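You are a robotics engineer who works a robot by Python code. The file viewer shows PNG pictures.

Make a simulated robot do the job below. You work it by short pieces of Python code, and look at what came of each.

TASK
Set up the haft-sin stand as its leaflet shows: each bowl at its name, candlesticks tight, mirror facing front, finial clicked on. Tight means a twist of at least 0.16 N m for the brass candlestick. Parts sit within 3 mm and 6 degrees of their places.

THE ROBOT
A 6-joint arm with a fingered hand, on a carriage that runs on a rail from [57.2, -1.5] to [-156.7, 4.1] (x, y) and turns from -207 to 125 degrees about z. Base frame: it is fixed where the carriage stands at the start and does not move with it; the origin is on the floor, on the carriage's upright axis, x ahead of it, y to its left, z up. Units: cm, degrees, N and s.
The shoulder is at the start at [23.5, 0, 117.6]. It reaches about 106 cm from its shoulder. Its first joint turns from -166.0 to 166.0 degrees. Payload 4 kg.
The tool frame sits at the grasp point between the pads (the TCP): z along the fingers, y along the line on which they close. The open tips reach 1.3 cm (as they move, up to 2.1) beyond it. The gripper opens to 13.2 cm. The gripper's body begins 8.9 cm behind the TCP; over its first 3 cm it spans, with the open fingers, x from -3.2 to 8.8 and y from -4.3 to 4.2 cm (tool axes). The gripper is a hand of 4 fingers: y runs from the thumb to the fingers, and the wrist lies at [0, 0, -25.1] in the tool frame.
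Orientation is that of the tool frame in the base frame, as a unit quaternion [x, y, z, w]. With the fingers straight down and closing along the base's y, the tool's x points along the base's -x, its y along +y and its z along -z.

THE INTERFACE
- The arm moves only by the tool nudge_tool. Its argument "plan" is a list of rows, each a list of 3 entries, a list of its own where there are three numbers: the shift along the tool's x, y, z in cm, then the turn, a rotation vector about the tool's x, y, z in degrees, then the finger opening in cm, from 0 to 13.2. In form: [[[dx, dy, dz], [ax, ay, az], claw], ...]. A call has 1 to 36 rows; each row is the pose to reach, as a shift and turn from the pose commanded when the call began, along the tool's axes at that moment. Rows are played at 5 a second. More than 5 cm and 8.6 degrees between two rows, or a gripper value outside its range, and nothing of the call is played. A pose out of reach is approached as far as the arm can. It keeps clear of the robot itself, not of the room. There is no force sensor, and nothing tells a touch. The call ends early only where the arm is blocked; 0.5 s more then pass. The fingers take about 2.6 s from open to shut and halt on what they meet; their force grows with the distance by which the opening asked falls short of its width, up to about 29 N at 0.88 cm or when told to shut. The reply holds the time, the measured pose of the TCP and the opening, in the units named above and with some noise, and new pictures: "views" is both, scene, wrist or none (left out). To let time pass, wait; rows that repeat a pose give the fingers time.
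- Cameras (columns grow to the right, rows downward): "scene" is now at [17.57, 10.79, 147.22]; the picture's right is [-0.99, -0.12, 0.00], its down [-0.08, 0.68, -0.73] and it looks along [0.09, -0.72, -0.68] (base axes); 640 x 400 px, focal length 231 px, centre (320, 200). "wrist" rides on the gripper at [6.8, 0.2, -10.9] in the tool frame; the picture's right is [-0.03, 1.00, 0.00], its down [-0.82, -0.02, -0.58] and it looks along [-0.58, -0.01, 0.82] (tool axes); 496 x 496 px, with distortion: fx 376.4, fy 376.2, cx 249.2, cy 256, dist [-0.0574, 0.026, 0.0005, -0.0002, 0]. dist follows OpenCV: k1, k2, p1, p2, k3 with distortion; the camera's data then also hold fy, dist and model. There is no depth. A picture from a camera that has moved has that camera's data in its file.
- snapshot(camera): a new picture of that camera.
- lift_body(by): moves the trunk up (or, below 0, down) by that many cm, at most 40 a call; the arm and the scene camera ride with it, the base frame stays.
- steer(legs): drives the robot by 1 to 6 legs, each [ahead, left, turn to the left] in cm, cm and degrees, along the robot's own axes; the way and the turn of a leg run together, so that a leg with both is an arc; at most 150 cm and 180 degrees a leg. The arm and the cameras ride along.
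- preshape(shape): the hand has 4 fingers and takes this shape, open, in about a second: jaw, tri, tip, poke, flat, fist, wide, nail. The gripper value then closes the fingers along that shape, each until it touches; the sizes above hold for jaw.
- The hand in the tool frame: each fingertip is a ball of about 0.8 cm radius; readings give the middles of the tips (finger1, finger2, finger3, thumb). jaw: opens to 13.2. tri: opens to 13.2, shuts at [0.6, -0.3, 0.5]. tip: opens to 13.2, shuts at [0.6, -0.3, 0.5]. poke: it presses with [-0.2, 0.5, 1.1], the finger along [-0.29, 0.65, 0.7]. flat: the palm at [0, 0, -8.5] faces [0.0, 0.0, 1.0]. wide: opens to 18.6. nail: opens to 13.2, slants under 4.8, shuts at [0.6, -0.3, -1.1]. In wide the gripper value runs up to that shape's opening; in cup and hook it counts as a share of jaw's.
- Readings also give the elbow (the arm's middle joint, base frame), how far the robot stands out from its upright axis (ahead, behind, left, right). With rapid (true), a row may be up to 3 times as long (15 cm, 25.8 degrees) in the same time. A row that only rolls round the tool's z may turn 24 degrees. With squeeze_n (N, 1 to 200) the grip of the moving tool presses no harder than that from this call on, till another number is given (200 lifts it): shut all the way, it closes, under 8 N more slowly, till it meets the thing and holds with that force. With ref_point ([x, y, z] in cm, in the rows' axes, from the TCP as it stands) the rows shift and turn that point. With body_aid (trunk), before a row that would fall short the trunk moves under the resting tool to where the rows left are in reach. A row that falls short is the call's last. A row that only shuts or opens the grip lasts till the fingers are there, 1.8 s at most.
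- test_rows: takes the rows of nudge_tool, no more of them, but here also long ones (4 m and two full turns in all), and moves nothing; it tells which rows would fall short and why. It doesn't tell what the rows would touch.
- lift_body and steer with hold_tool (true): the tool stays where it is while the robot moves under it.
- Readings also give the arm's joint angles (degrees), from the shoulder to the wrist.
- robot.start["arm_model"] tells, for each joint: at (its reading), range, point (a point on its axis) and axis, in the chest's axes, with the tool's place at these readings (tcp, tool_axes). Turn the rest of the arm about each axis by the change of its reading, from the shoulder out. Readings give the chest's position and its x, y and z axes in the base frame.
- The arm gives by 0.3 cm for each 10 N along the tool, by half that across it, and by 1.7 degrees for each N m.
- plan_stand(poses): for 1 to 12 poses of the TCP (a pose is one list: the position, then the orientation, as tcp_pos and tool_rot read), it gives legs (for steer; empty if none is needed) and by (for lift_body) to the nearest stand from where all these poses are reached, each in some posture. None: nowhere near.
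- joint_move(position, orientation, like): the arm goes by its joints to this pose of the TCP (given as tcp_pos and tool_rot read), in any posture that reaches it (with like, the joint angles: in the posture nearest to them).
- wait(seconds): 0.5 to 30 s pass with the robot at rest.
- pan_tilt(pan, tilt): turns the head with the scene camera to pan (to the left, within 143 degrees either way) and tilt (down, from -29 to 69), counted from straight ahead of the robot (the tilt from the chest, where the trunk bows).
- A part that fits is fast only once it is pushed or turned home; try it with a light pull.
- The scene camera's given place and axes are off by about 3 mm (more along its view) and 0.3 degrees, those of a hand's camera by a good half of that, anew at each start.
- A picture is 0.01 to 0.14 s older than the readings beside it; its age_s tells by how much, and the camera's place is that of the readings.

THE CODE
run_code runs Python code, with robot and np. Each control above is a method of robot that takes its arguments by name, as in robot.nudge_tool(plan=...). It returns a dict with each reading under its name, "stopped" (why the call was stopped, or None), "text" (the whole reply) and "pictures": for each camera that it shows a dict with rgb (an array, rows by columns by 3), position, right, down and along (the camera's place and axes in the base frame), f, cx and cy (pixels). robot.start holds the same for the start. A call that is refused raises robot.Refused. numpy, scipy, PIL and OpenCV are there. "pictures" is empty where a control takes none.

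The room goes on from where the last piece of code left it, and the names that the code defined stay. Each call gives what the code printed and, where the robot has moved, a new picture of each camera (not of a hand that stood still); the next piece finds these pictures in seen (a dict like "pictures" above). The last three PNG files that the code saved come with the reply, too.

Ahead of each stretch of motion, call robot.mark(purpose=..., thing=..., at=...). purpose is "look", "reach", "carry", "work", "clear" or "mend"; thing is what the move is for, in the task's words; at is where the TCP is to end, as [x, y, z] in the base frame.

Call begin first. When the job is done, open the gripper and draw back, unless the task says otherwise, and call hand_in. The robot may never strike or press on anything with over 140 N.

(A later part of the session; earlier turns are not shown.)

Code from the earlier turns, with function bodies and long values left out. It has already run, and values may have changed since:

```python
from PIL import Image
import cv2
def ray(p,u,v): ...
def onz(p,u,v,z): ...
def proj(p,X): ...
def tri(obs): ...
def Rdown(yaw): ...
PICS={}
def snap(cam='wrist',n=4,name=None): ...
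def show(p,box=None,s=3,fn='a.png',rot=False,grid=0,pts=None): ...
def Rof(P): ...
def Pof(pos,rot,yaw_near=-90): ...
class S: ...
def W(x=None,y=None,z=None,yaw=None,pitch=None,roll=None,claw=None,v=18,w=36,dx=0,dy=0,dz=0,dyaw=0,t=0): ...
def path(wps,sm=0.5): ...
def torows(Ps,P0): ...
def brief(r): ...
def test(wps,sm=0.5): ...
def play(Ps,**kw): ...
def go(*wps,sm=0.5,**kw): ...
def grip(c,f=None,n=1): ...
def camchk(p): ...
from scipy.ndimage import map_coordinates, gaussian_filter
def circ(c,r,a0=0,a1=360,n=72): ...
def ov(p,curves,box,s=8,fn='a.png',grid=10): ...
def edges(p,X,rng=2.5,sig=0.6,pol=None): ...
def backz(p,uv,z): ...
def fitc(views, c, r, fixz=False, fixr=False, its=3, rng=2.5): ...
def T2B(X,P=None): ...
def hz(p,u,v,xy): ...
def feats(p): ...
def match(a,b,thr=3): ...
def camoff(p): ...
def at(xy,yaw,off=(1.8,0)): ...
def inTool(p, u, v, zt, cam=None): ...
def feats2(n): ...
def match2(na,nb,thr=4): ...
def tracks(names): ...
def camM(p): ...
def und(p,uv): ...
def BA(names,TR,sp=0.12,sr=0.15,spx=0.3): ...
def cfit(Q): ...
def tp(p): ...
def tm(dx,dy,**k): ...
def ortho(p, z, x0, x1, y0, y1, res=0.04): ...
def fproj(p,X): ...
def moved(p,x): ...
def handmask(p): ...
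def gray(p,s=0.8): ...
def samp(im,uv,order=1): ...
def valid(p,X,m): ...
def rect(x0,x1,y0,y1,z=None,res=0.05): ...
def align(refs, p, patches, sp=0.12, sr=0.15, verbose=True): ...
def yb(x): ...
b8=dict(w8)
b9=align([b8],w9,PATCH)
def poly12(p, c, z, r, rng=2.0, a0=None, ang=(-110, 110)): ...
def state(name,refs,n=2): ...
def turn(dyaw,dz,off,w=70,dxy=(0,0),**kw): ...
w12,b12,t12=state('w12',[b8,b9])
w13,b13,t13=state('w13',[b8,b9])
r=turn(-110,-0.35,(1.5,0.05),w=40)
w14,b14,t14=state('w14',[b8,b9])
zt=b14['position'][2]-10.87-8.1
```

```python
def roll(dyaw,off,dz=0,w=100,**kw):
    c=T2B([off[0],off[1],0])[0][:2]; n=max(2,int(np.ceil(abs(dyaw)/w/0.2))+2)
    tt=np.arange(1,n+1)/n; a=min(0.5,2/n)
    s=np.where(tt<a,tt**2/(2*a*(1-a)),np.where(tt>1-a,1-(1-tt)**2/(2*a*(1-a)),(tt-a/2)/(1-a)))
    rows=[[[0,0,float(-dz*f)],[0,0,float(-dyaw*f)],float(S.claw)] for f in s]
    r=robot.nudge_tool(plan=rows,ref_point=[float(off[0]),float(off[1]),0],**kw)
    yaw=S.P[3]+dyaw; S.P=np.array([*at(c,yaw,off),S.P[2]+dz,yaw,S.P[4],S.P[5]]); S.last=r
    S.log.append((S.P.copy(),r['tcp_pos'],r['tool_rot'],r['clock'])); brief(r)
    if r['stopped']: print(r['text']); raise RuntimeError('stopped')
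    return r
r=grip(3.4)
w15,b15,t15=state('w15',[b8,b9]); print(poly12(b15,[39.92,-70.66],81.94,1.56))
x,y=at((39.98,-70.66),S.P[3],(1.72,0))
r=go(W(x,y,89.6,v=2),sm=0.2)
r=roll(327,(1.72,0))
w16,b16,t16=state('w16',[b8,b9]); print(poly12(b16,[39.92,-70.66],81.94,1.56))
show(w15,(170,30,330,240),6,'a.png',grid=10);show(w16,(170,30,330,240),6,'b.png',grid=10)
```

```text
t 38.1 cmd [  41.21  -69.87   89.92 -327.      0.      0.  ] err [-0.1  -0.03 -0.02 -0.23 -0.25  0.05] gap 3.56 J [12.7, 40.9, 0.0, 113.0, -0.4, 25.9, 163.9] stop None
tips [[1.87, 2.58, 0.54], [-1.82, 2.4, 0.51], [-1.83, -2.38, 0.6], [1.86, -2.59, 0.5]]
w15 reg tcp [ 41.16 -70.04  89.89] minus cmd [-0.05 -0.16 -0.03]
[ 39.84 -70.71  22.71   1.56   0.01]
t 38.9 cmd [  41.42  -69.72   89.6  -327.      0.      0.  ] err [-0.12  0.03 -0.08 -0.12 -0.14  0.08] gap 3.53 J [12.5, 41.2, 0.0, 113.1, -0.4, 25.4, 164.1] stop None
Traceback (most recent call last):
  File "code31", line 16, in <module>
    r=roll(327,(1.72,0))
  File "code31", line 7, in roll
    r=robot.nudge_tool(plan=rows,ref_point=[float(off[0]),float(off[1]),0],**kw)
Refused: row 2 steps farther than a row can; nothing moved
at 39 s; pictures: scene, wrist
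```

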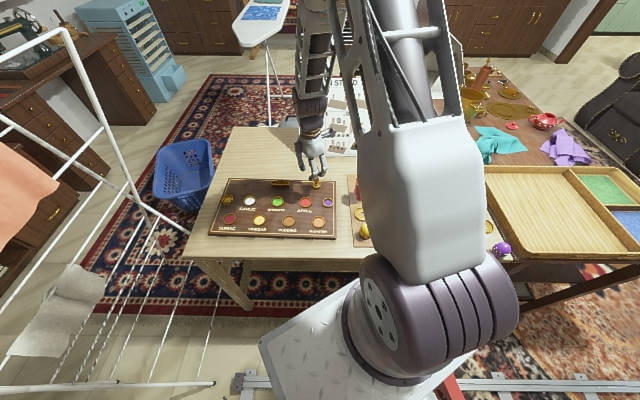

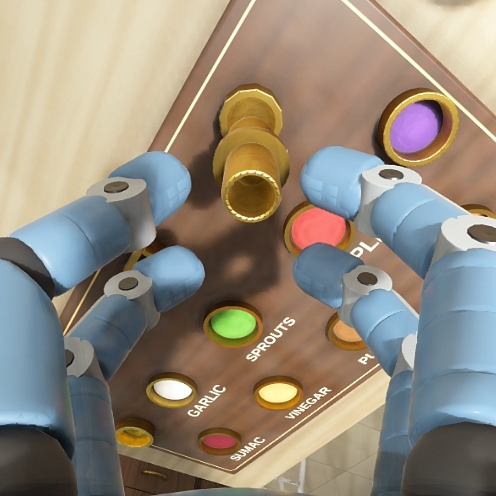

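```python
CAM=np.array([6.83,0.25,-10.87])
w16,b16,t16=state('w16',[b8,b9]); pb=poly12(b16,[39.88,-70.68],81.94,1.56); print(pb)
print('top',hz(b16,251,195,pb[:2]))
c=T2B([1.8,0,0])[0][:2]
r=turn(327,-0.2,(1.8,0),w=100,dxy=np.array([39.86,-70.62])-c,rapid=True)
w17,b17,t17=state('w17',[b8,b9]); pb=poly12(b17,[39.88,-70.68],81.94,1.56); print(pb,'in tool',Rof(S.P).inv().apply(np.r_[pb[:2],0]-np.r_[t17[:2],0]))
show(w17,(170,30,330,240),6,'b.png',grid=10)
```

```text
w16 reg tcp [ 41.38 -69.9   89.56] minus cmd [-0.04 -0.18 -0.04]
[ 39.83 -70.72  22.56   1.56   0.01]
top [ 39.83 -70.71  90.02]
t 43.1 cmd [ 41.66 -70.62  89.4    0.     0.     0.  ] err [-0.18  0.03  0.07  0.34 -0.23 -0.  ] gap 3.53 J [12.5, 42.1, 0.0, 111.3, -0.3, 26.7, -163.3] stop None
w17 reg tcp [ 41.7  -70.71  89.41] minus cmd [ 0.04 -0.09  0.01]
[ 39.81 -70.67  22.86   1.55   0.01] in tool [1.89 0.04 0.  ]
at 43 s; pictures: scene, wrist, b.png
```

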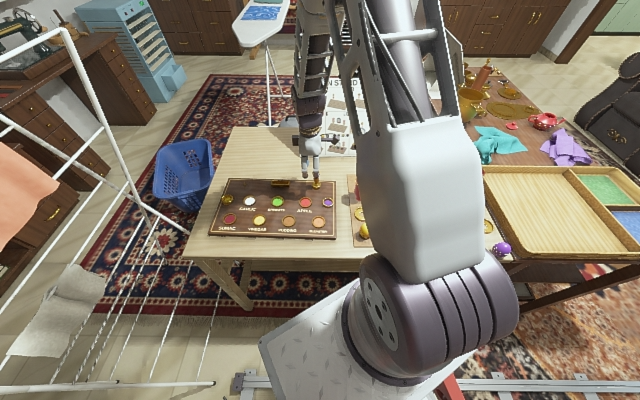

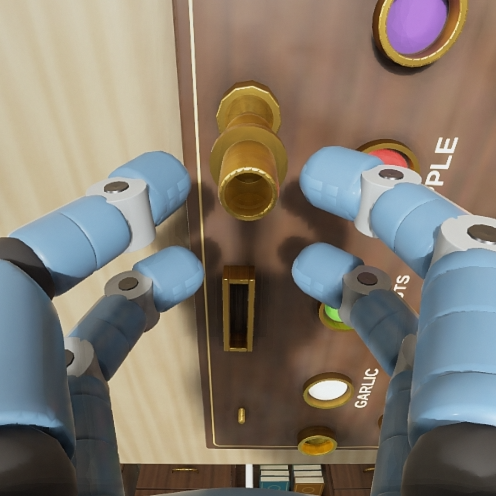

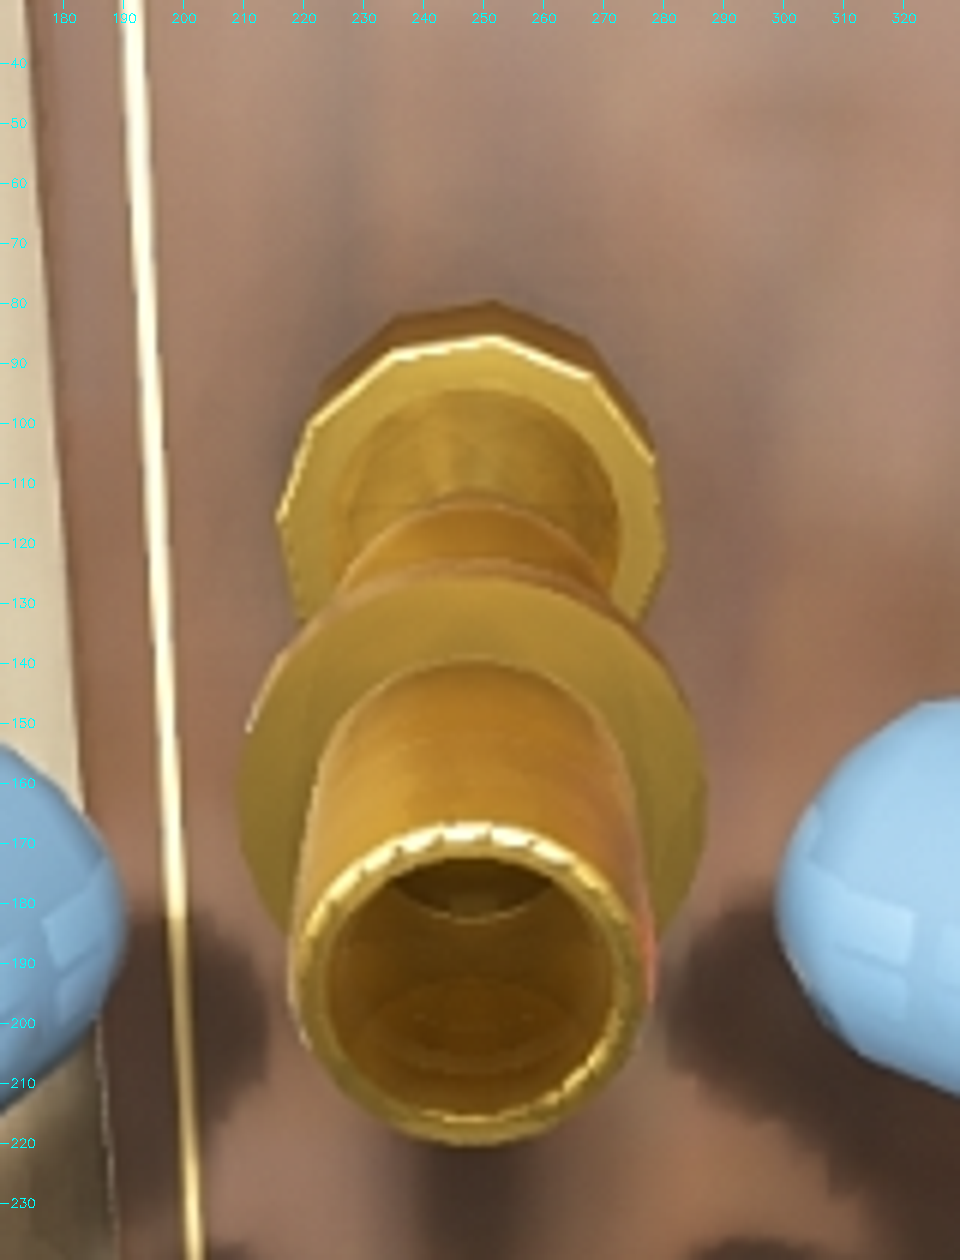

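```python
r=grip(0,18,n=3)
w18,b18,t18=state('w18',[b8,b9]); pb=poly12(b18,[39.85,-70.68],81.94,1.56); print(pb)
r=turn(-100,-0.08,(1.8,0),w=42); print(r['fingertips'])
w19,b19,t19=state('w19',[b8,b9,b17]); pb=poly12(b19,[39.85,-70.68],81.85,1.56); print(pb)
show(w18,(170,30,330,240),6,'a.png',grid=10);show(w19,(170,30,330,240),6,'b.png',grid=10)
```

```text
t 45.0 cmd [ 41.66 -70.62  89.4    0.     0.     0.  ] err [-0.19  0.02  0.05  0.11 -0.23  0.11] gap 0.89 J [12.5, 42.1, 0.0, 111.2, -0.3, 26.7, -163.2] stop None
tips [[1.78, 1.63, 0.51], [-1.8, 0.58, 0.47], [-1.83, -0.62, 0.5], [1.88, -1.42, 0.51]]
w18 reg tcp [ 41.71 -70.7   89.4 ] minus cmd [ 0.05 -0.08  0.  ]
[ 39.81 -70.66  22.95   1.55   0.01]
t 48.2 cmd [  39.55  -72.39   89.32 -100.      0.      0.  ] err [-0.16  0.11  0.05 -0.07 -0.31  0.19] gap 0.85 J [15.3, 43.2, 0.0, 108.9, -0.2, 28.4, -66.0] stop None
[[1.92, 1.47, 0.42], [-1.83, 0.45, 0.53], [-1.84, -0.49, 0.51], [1.9, -1.3, 0.43]]
w19 reg tcp [ 39.1  -72.34  89.29] minus cmd [-0.45  0.06 -0.03]
[ 39.79 -70.72  13.83   1.59   0.02]
at 48 s; pictures: scene, wrist, a.png, b.png
```

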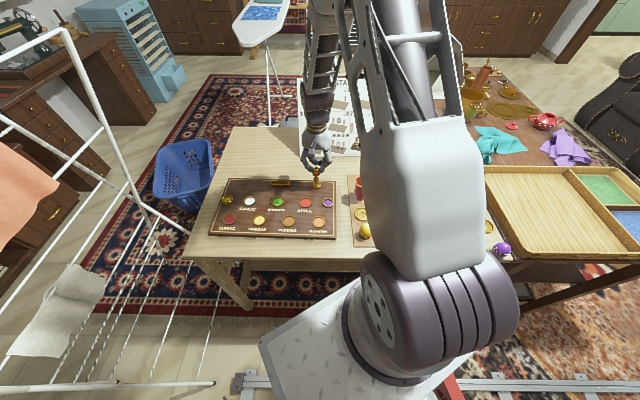

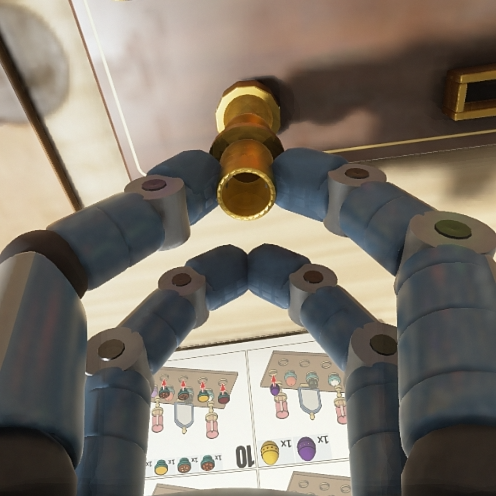

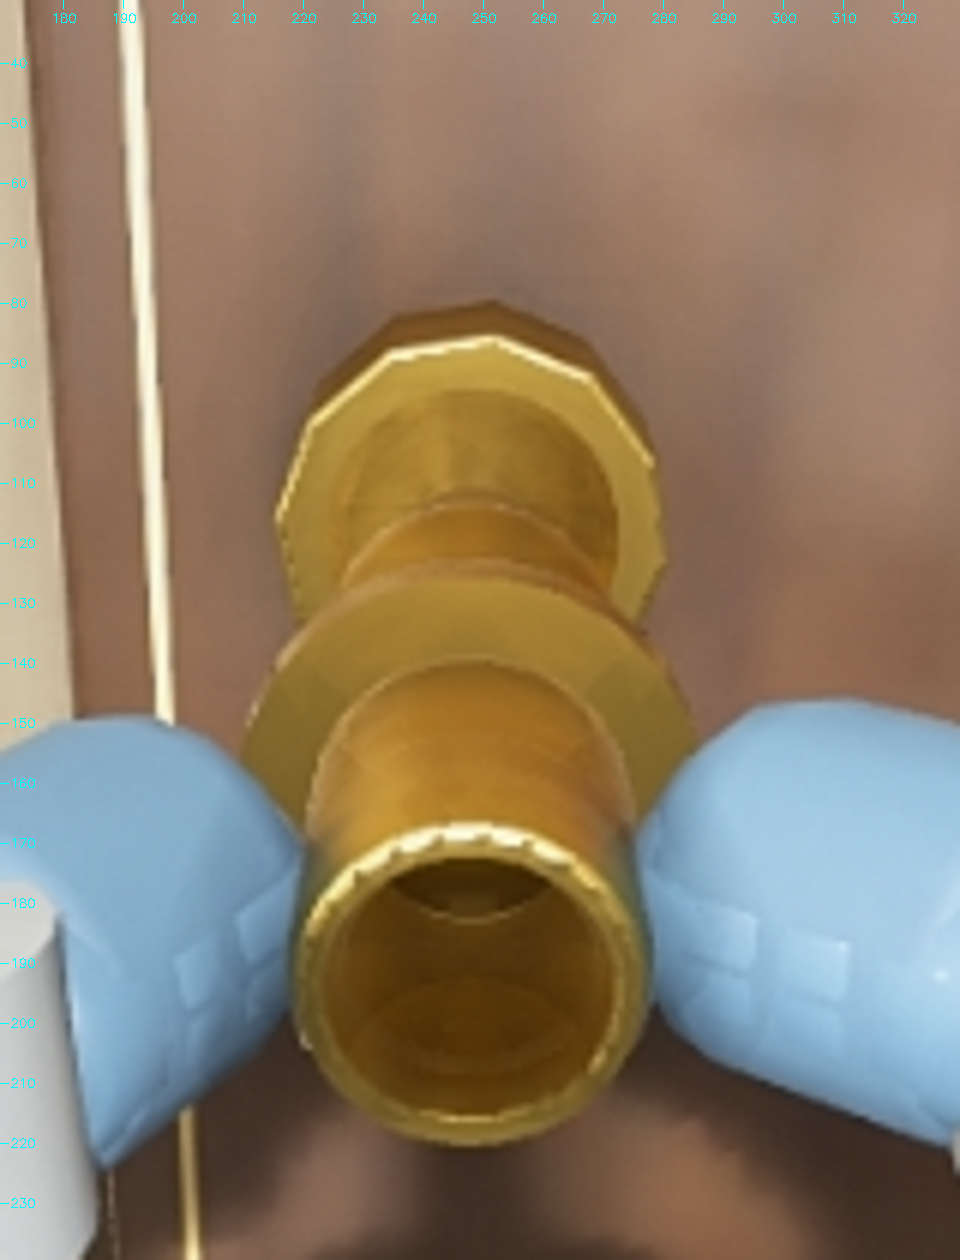

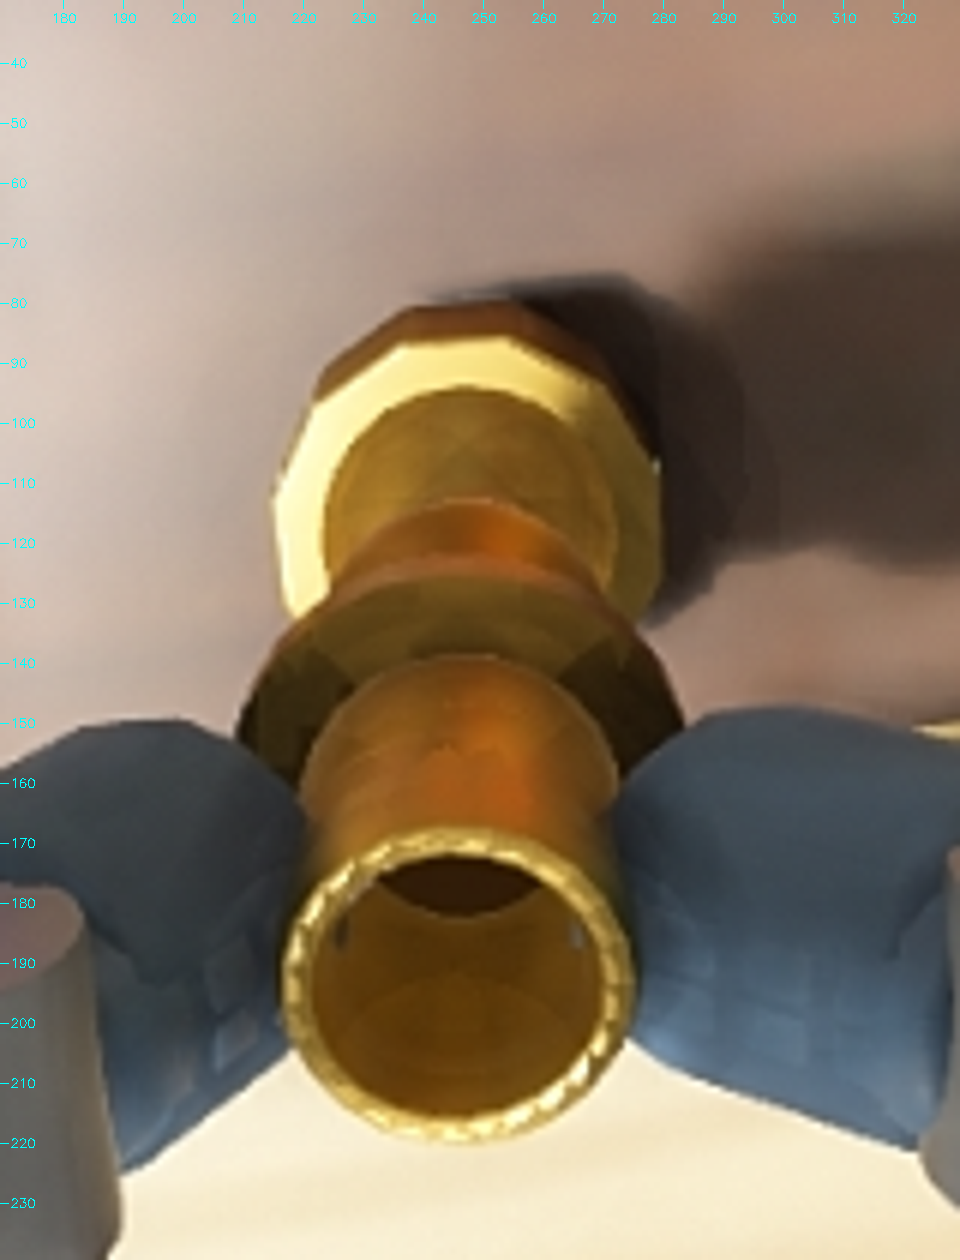

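```python
def relphase(p,zt=7.55,c=(1.8,0)):
    q=poly12(tp(p),[c[0],-c[1]],-zt,1.56); return np.array([q[0],-q[1],q[2],q[3],q[4]])
for n in ('w17','w18','w19'): print(n,relphase(PICS[n]))
r=turn(-100,-0.1,(1.8,0),w=42); print(r['fingertips'])
w20,b20,t20=state('w20',[b8,b9,b17]); pb=poly12(b20,[39.85,-70.68],81.75,1.56); print(pb,relphase(w20))
show(w20,(170,30,330,240),6,'b.png',grid=10)
```

```text
w17 [ 1.85  0.06 22.33  1.55  0.01]
w18 [ 1.85  0.05 22.51  1.56  0.01]
w19 [ 1.82  0.04 17.53  1.58  0.01]
t 51.3 cmd [  38.17  -70.     89.22 -200.      0.      0.  ] err [-0.13  0.05  0.06  0.19 -0.07  0.25] gap 0.85 J [16.4, 41.2, 0.0, 114.0, 0.6, 25.0, 31.9] stop None
[[1.71, 1.43, 0.37], [-1.83, 0.45, 0.53], [-1.84, -0.49, 0.51], [1.9, -1.38, 0.56]]
w20 reg tcp [ 37.91 -70.06  89.16] minus cmd [-0.26 -0.06 -0.06]
[ 39.78 -70.61  27.72   1.58   0.01] [ 1.85 -0.05 16.08  1.59  0.01]
at 51 s; pictures: scene, wrist, b.png
```

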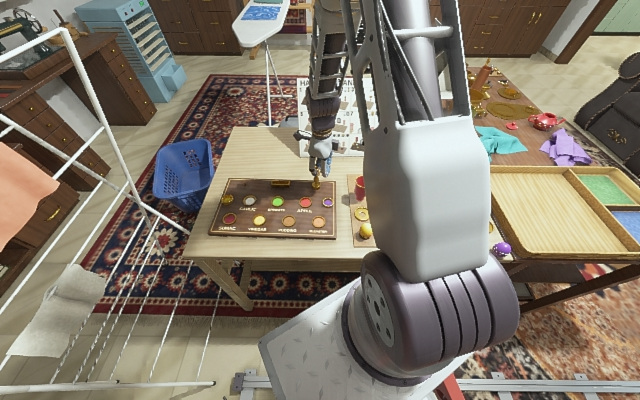

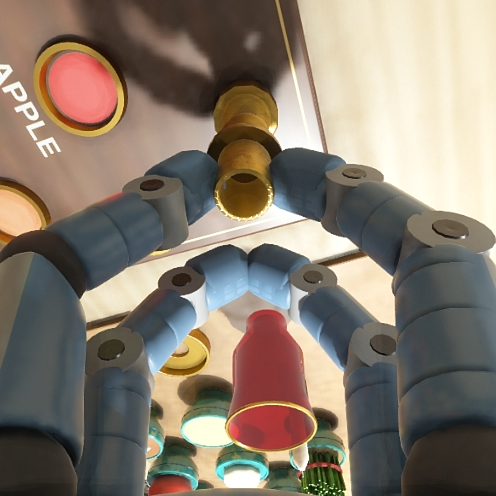

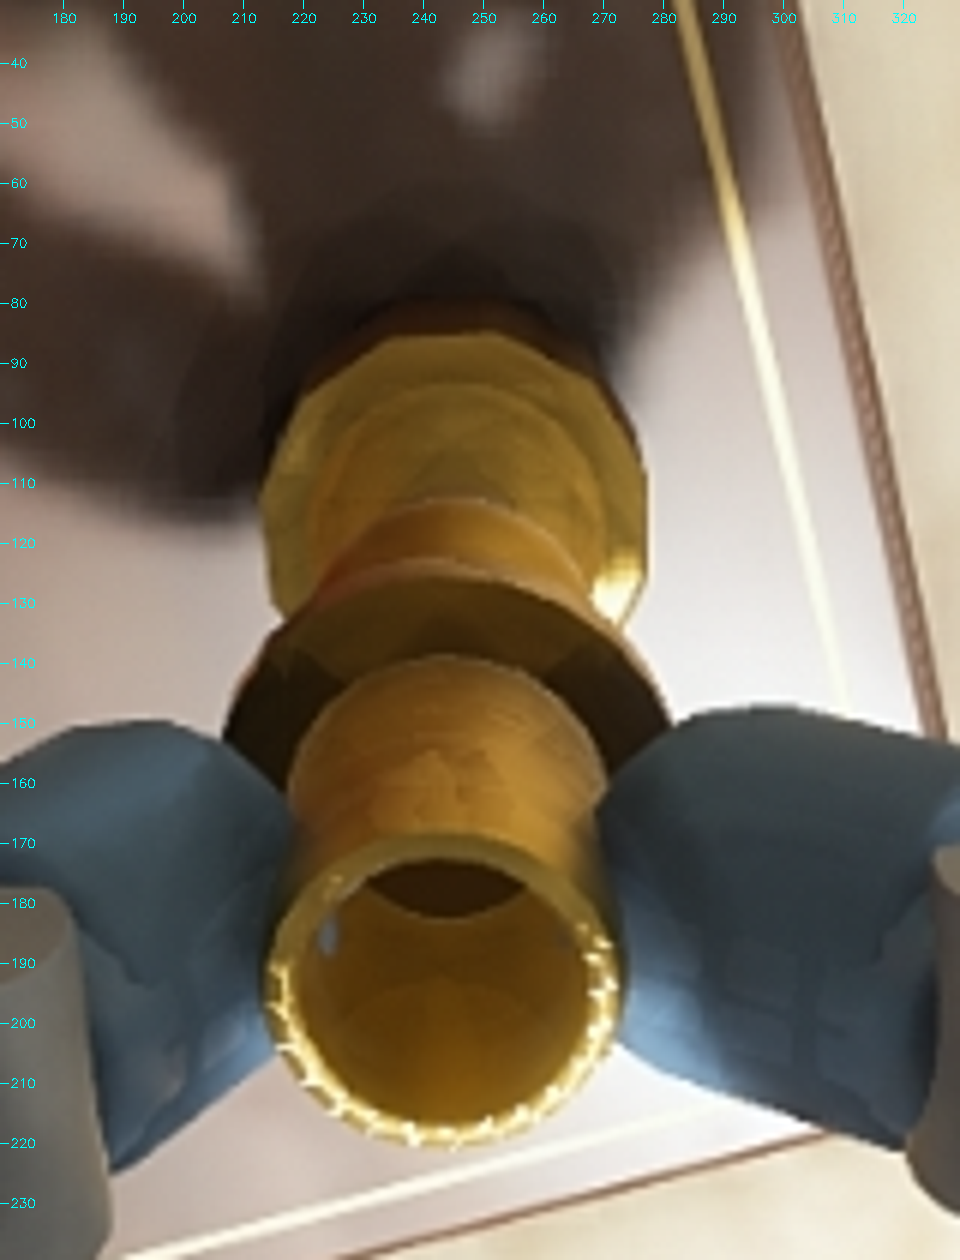

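```python
r=turn(-125,-0.04,(1.8,0),w=42); print(r['fingertips'])
w21,b21,t21=state('w21',[b8,b9,b17]); pb=poly12(b21,[39.85,-70.68],81.7,1.56); print(pb,relphase(w21))
show(w21,(170,30,330,240),6,'b.png',grid=10)
```

```text
t 55.1 cmd [  41.33  -69.59   89.18 -325.      0.      0.  ] err [-0.04 -0.04  0.04 -0.2  -0.22 -0.07] gap 0.83 J [12.5, 41.6, 0.0, 113.2, -0.4, 25.2, 162.2] stop None
[[1.83, 1.49, 0.46], [-1.83, 0.45, 0.53], [-1.84, -0.49, 0.51], [1.78, -1.29, 0.45]]
w21 reg tcp [ 41.38 -69.69  89.2 ] minus cmd [ 0.04 -0.1   0.02]
[ 39.87 -70.67  21.58   1.58   0.01] [ 1.76  0.08 15.84  1.58  0.01]
at 55 s; pictures: scene, wrist, b.png
```

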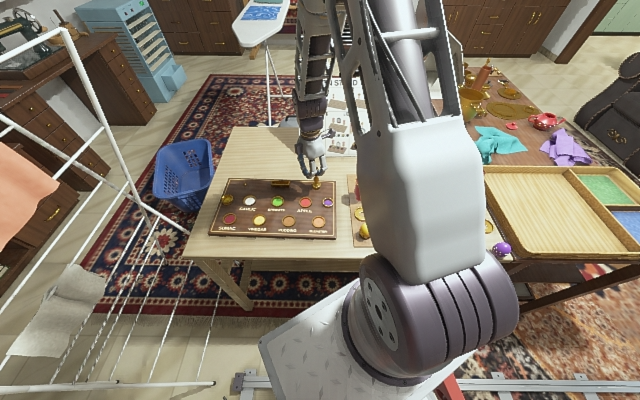

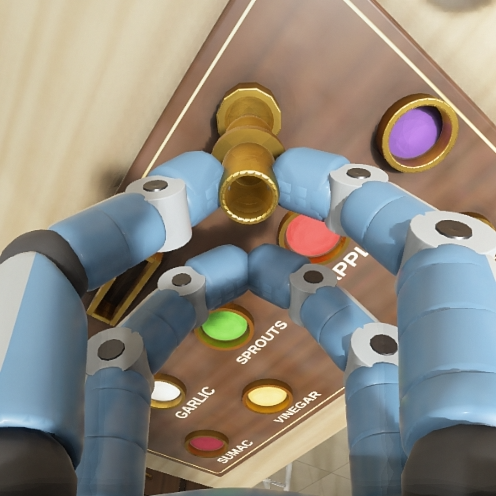

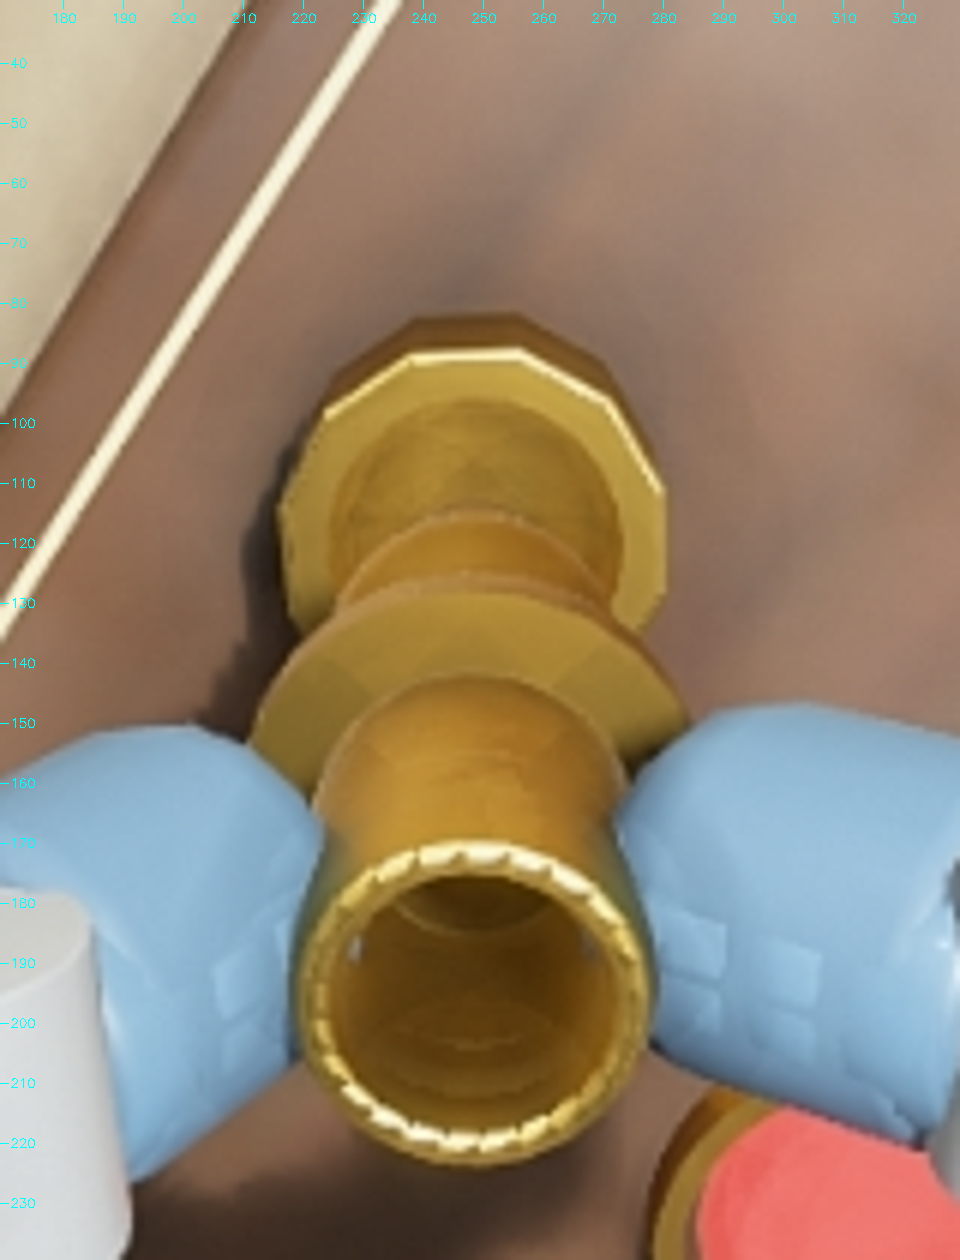

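```python
r=grip(3.2)
w22,b22,t22=state('w22',[b8,b9,b17]); pb=poly12(b22,[39.85,-70.68],81.7,1.56); print(pb,relphase(w22))
r=turn(325,-0.1,(1.8,0),w=100,rapid=True)
w23,b23,t23=state('w23',[b8,b9,b17]); pb=poly12(b23,[39.85,-70.68],81.7,1.56); print(pb,relphase(w23))
r=grip(0,18,n=4)
w24=snap('wrist',2,'w24'); print(relphase(w24))
r=turn(-80,-0.04,(1.8,0),w=42); print(r['fingertips'])
w25=snap('wrist',2,'w25'); print(relphase(w25))
show(w24,(170,30,330,240),6,'a.png',grid=10);show(w25,(170,30,330,240),6,'b.png',grid=10)
```

```text
t 56.8 cmd [  41.33  -69.59   89.18 -325.      0.      0.  ] err [-0.17 -0.01 -0.18  0.17 -0.11 -0.03] gap 3.31 J [12.6, 41.6, 0.0, 113.3, -0.3, 25.1, 161.7] stop None
tips [[1.72, 2.55, 0.52], [-1.8, 2.28, 0.57], [-1.78, -2.39, 0.56], [1.79, -2.45, 0.46]]
w22 reg tcp [ 41.27 -69.68  89.07] minus cmd [-0.07 -0.1  -0.11]
[ 39.87 -70.69  21.54   1.57   0.01] [ 1.66  0.   15.57  1.59  0.  ]
t 61.1 cmd [ 41.66 -70.62  89.08   0.     0.     0.  ] err [-0.14 -0.02  0.05  0.23 -0.11 -0.11] gap 3.3 J [12.6, 42.5, 0.0, 111.1, 0.2, 26.4, -163.9] stop None
w23 reg tcp [ 41.74 -70.73  89.03] minus cmd [ 0.08 -0.11 -0.05]
[ 39.85 -70.67  21.61   1.56   0.01] [ 1.83  0.06 21.03  1.57  0.01]
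t 63.2 cmd [ 41.66 -70.62  89.08   0.     0.     0.  ] err [-0.18  0.02  0.05  0.   -0.   -0.11] gap 0.71 J [12.6, 42.5, 0.0, 111.2, 0.2, 26.4, -163.8] stop None
tips [[1.73, 1.56, 0.5], [-1.76, 0.56, 0.54], [-1.84, -0.62, 0.52], [1.83, -1.37, 0.5]]
[ 1.79  0.02 21.05  1.58  0.01]
t 66.0 cmd [ 40.17 -72.39  89.04 -80.     0.     0.  ] err [-0.26  0.04 -0.06 -0.27 -0.25  0.06] gap 0.71 J [14.7, 43.6, 0.0, 108.6, -0.2, 28.0, -85.1] stop None
[[1.75, 1.42, 0.35], [-1.84, 0.52, 0.58], [-1.84, -0.48, 0.49], [1.85, -1.34, 0.43]]
[ 1.77  0.03 23.14  1.6   0.01]
at 66 s; pictures: scene, wrist, a.png, b.png
```

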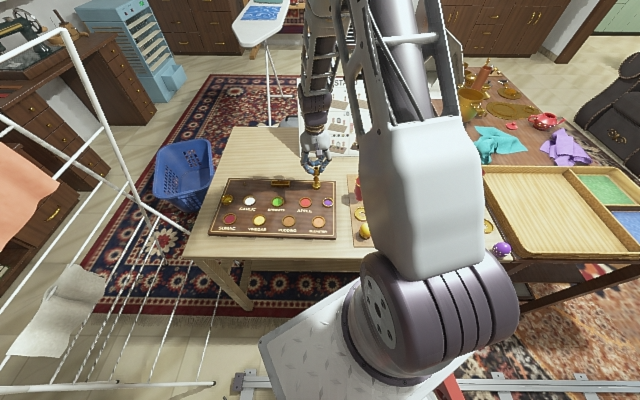

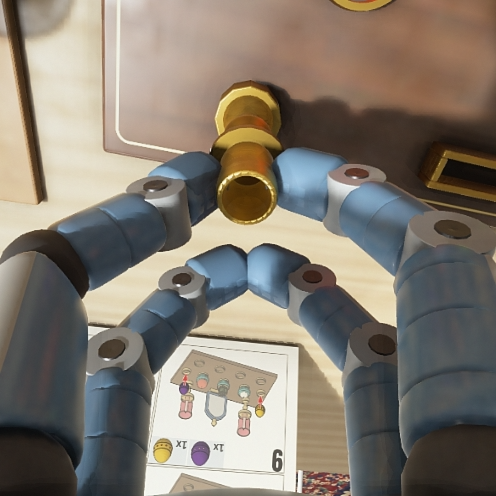

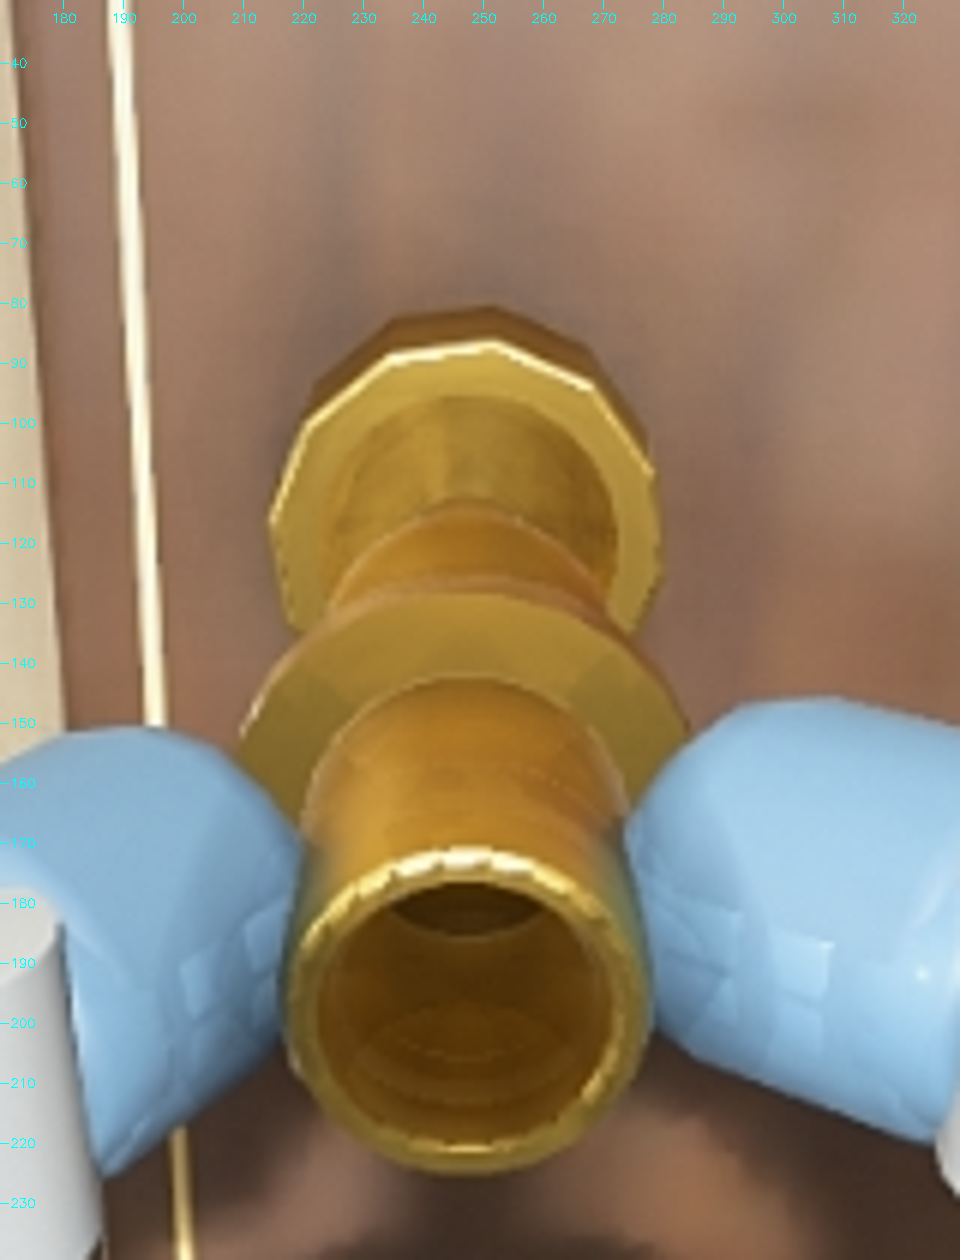

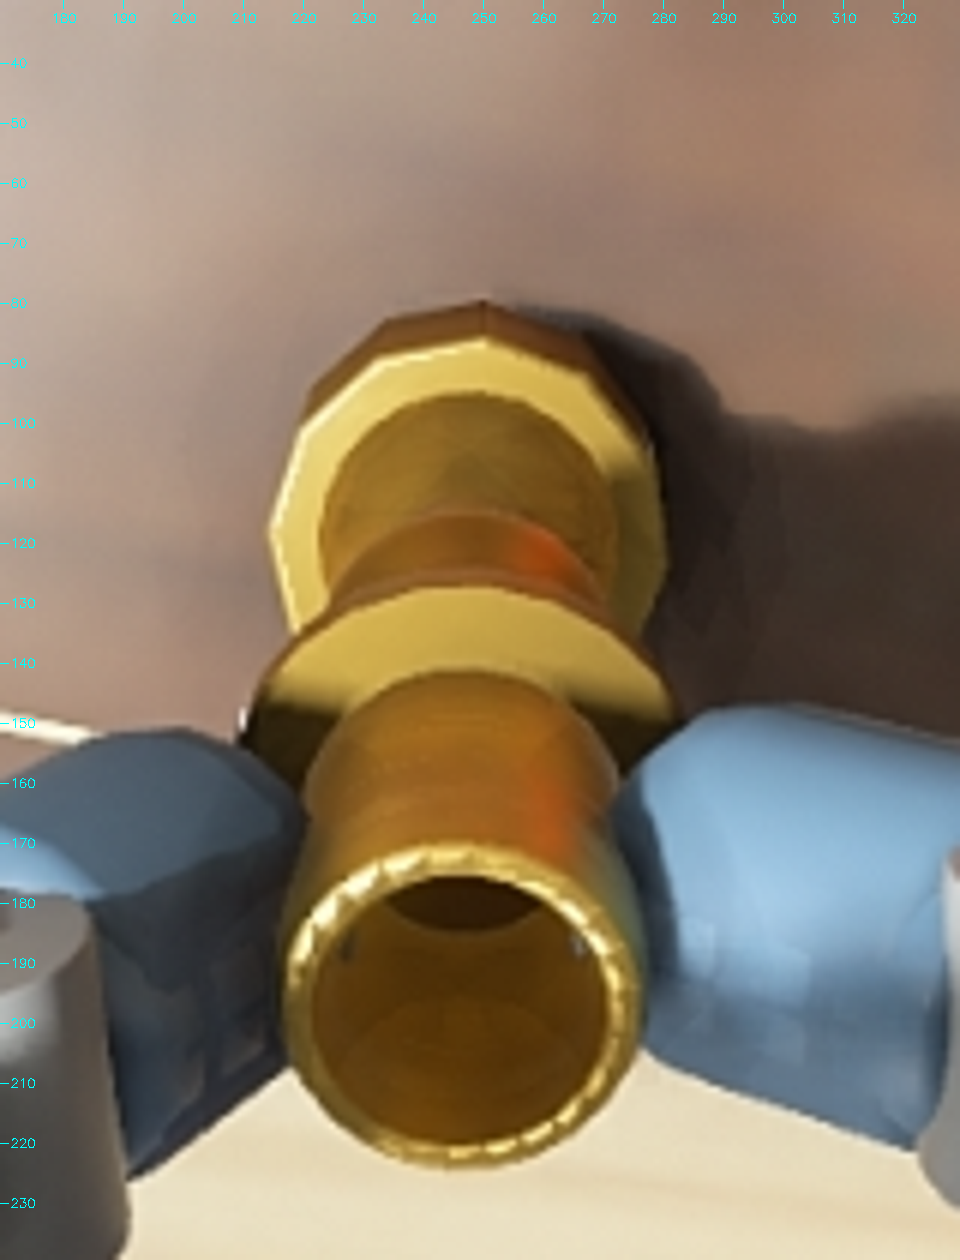

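```python
def unwrap(p,c,ztop,r=0.88,L=2.0):
    a=np.radians(np.arange(-70,70,0.5)); zz=np.arange(ztop+0.15,ztop+L,0.0125); A,Z=np.meshgrid(a,zz)
    Q=np.c_[c[0]+r*np.cos(A).ravel(),-(c[1]+r*np.sin(A).ravel()),-Z.ravel()]; uv=fproj(tp(p),Q).reshape(*A.shape,2).astype(np.float32)
    g=cv2.remap(p['rgb'].astype(np.float32).mean(2),uv[...,0],uv[...,1],cv2.INTER_CUBIC)
    g=g-gaussian_filter(g,(12,8)); return np.clip(128+g*14,0,255).astype(np.uint8)
U=[unwrap(PICS[n],relphase(PICS[n])[:2],z) for n,z in (('w18',-0.6),('w19',-0.6),('w20',-0.65),('w21',-0.65),('w24',-0.75),('w25',-0.75))]
Image.fromarray(np.vstack([np.hstack(U[:2]),np.hstack(U[2:4]),np.hstack(U[4:])])).resize((1400,1110),Image.BICUBIC).save('a.png')
```

```text
at 66 s; pictures: a.png
```

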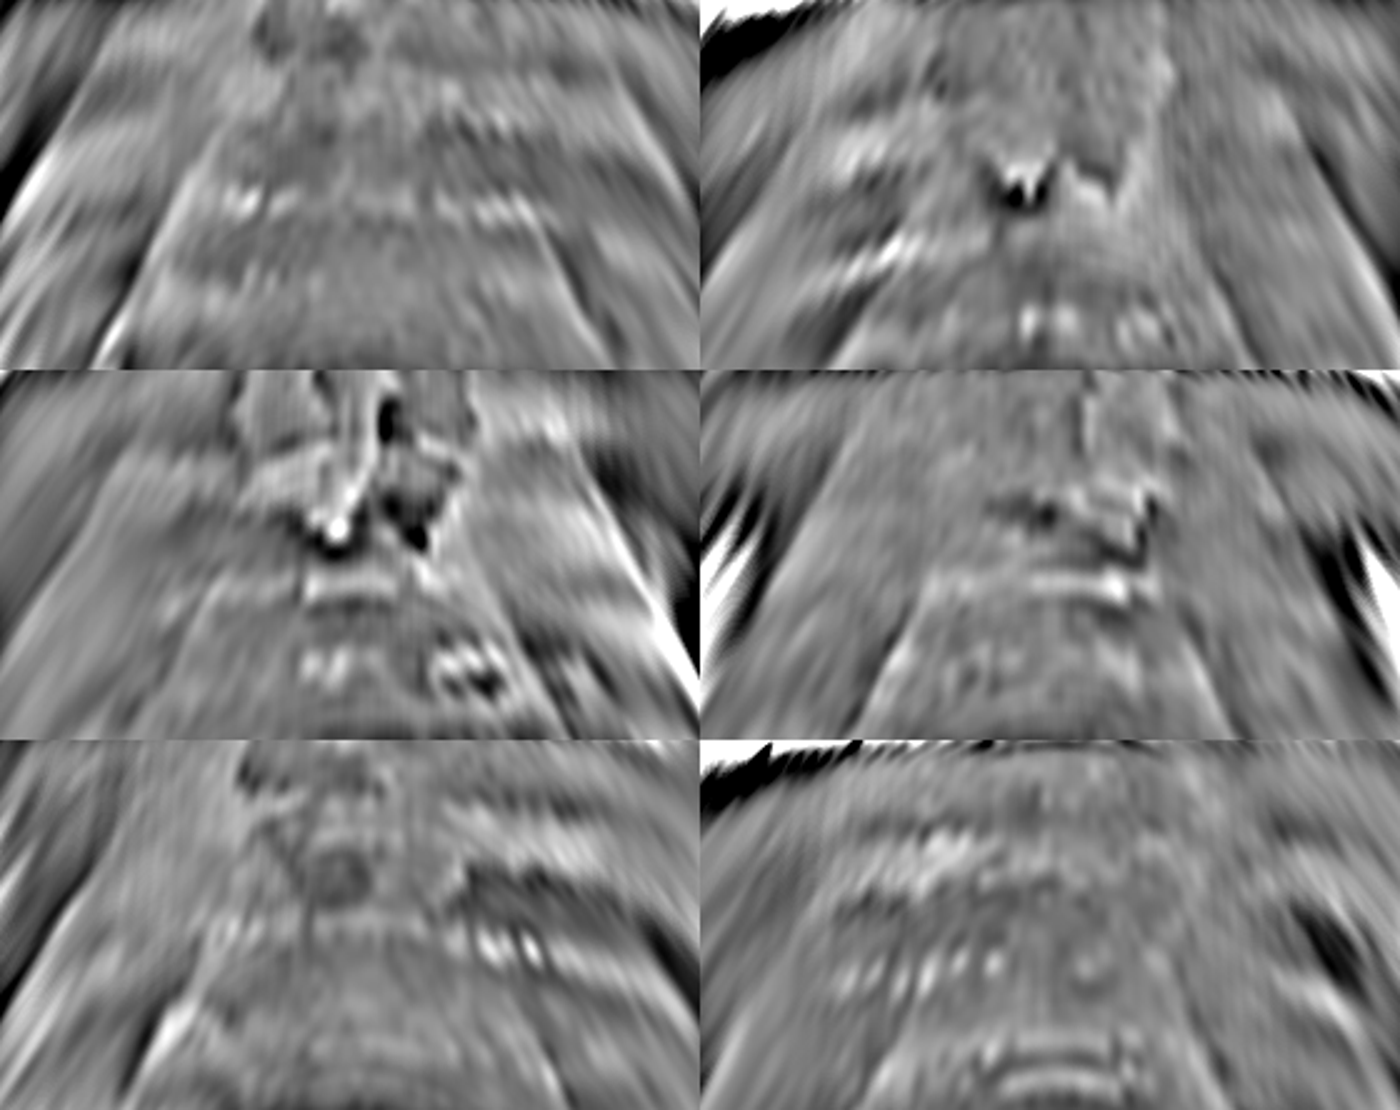

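```python
r=turn(-45,-0.02,(1.8,0),w=42); print(r['fingertips'])
w26=snap('wrist',2,'w26'); print(relphase(w26))
show(w26,(170,30,330,240),6,'b.png',grid=10)
```

```text
t 67.9 cmd [  38.83  -72.09   89.02 -125.      0.      0.  ] err [-0.15  0.05 -0.12 -0.08 -0.11  0.46] gap 0.7 J [16.0, 43.2, 0.0, 109.8, -0.4, 27.4, -41.4] stop None
[[1.75, 1.42, 0.35], [-1.84, 0.52, 0.58], [-1.84, -0.48, 0.49], [1.85, -1.34, 0.43]]
[ 1.78  0.07 25.44  1.59  0.01]
at 68 s; pictures: scene, wrist, b.png
```

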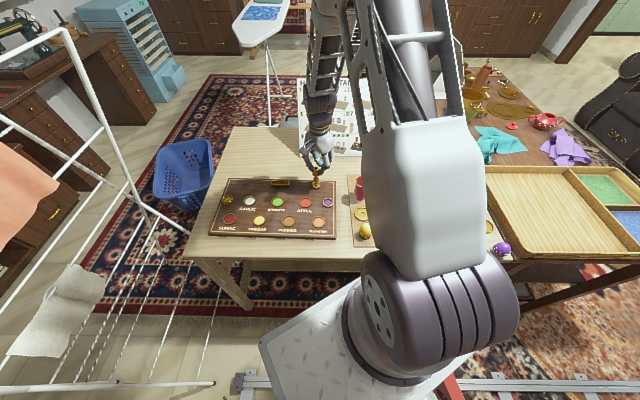

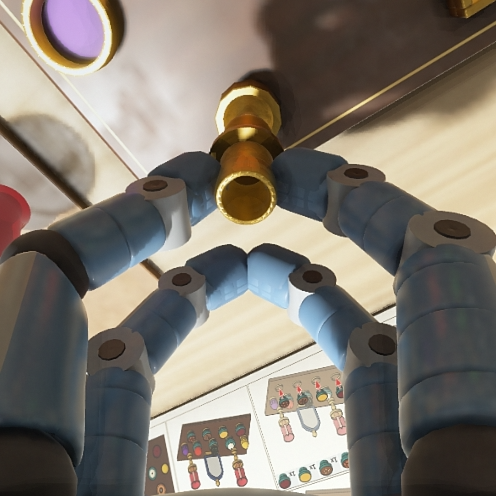

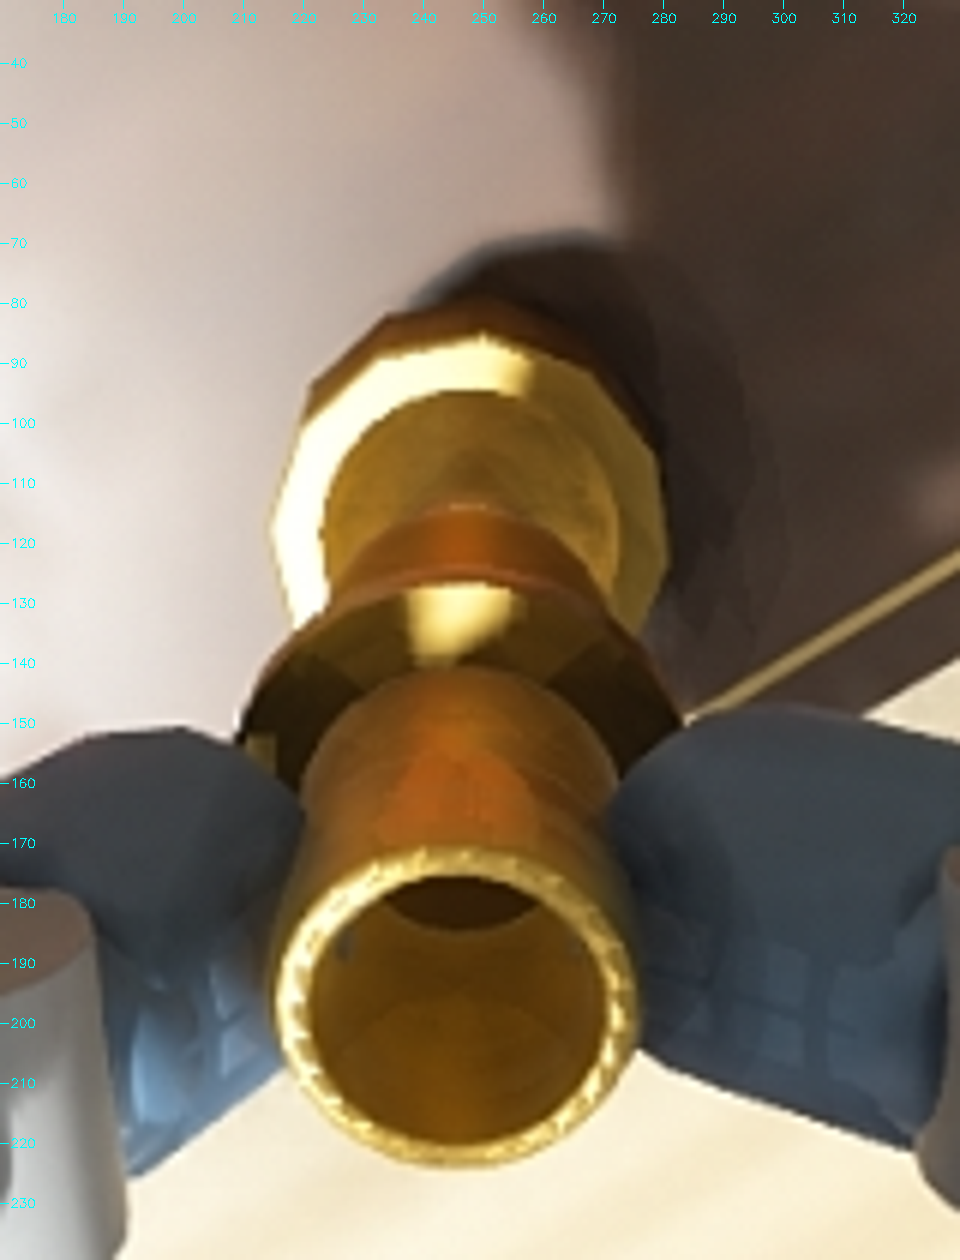

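```python
r=turn(-105,-0.07,(1.8,0),w=42); print(r['fingertips'])
w27,b27,t27=state('w27',[b8,b9,b17]); pb=poly12(b27,[39.85,-70.68],81.55,1.56); print(pb,relphase(w27))
show(w27,(170,30,330,240),6,'b.png',grid=10)
```

```text
t 71.3 cmd [  38.7   -69.24   88.95 -230.      0.      0.  ] err [-0.01  0.09  0.01 -0.05 -0.26 -0.01] gap 0.74 J [15.4, 41.1, 0.0, 115.4, 0.3, 23.4, 63.5] stop None
[[1.75, 1.42, 0.35], [-1.84, 0.52, 0.58], [-1.84, -0.48, 0.49], [1.85, -1.34, 0.43]]
w27 reg tcp [ 38.68 -69.25  88.94] minus cmd [-0.02 -0.01 -0.01]
[ 39.82 -70.6    5.13   1.58   0.01] [ 1.69 -0.02 25.3   1.6   0.01]
at 71 s; pictures: scene, wrist, b.png
```

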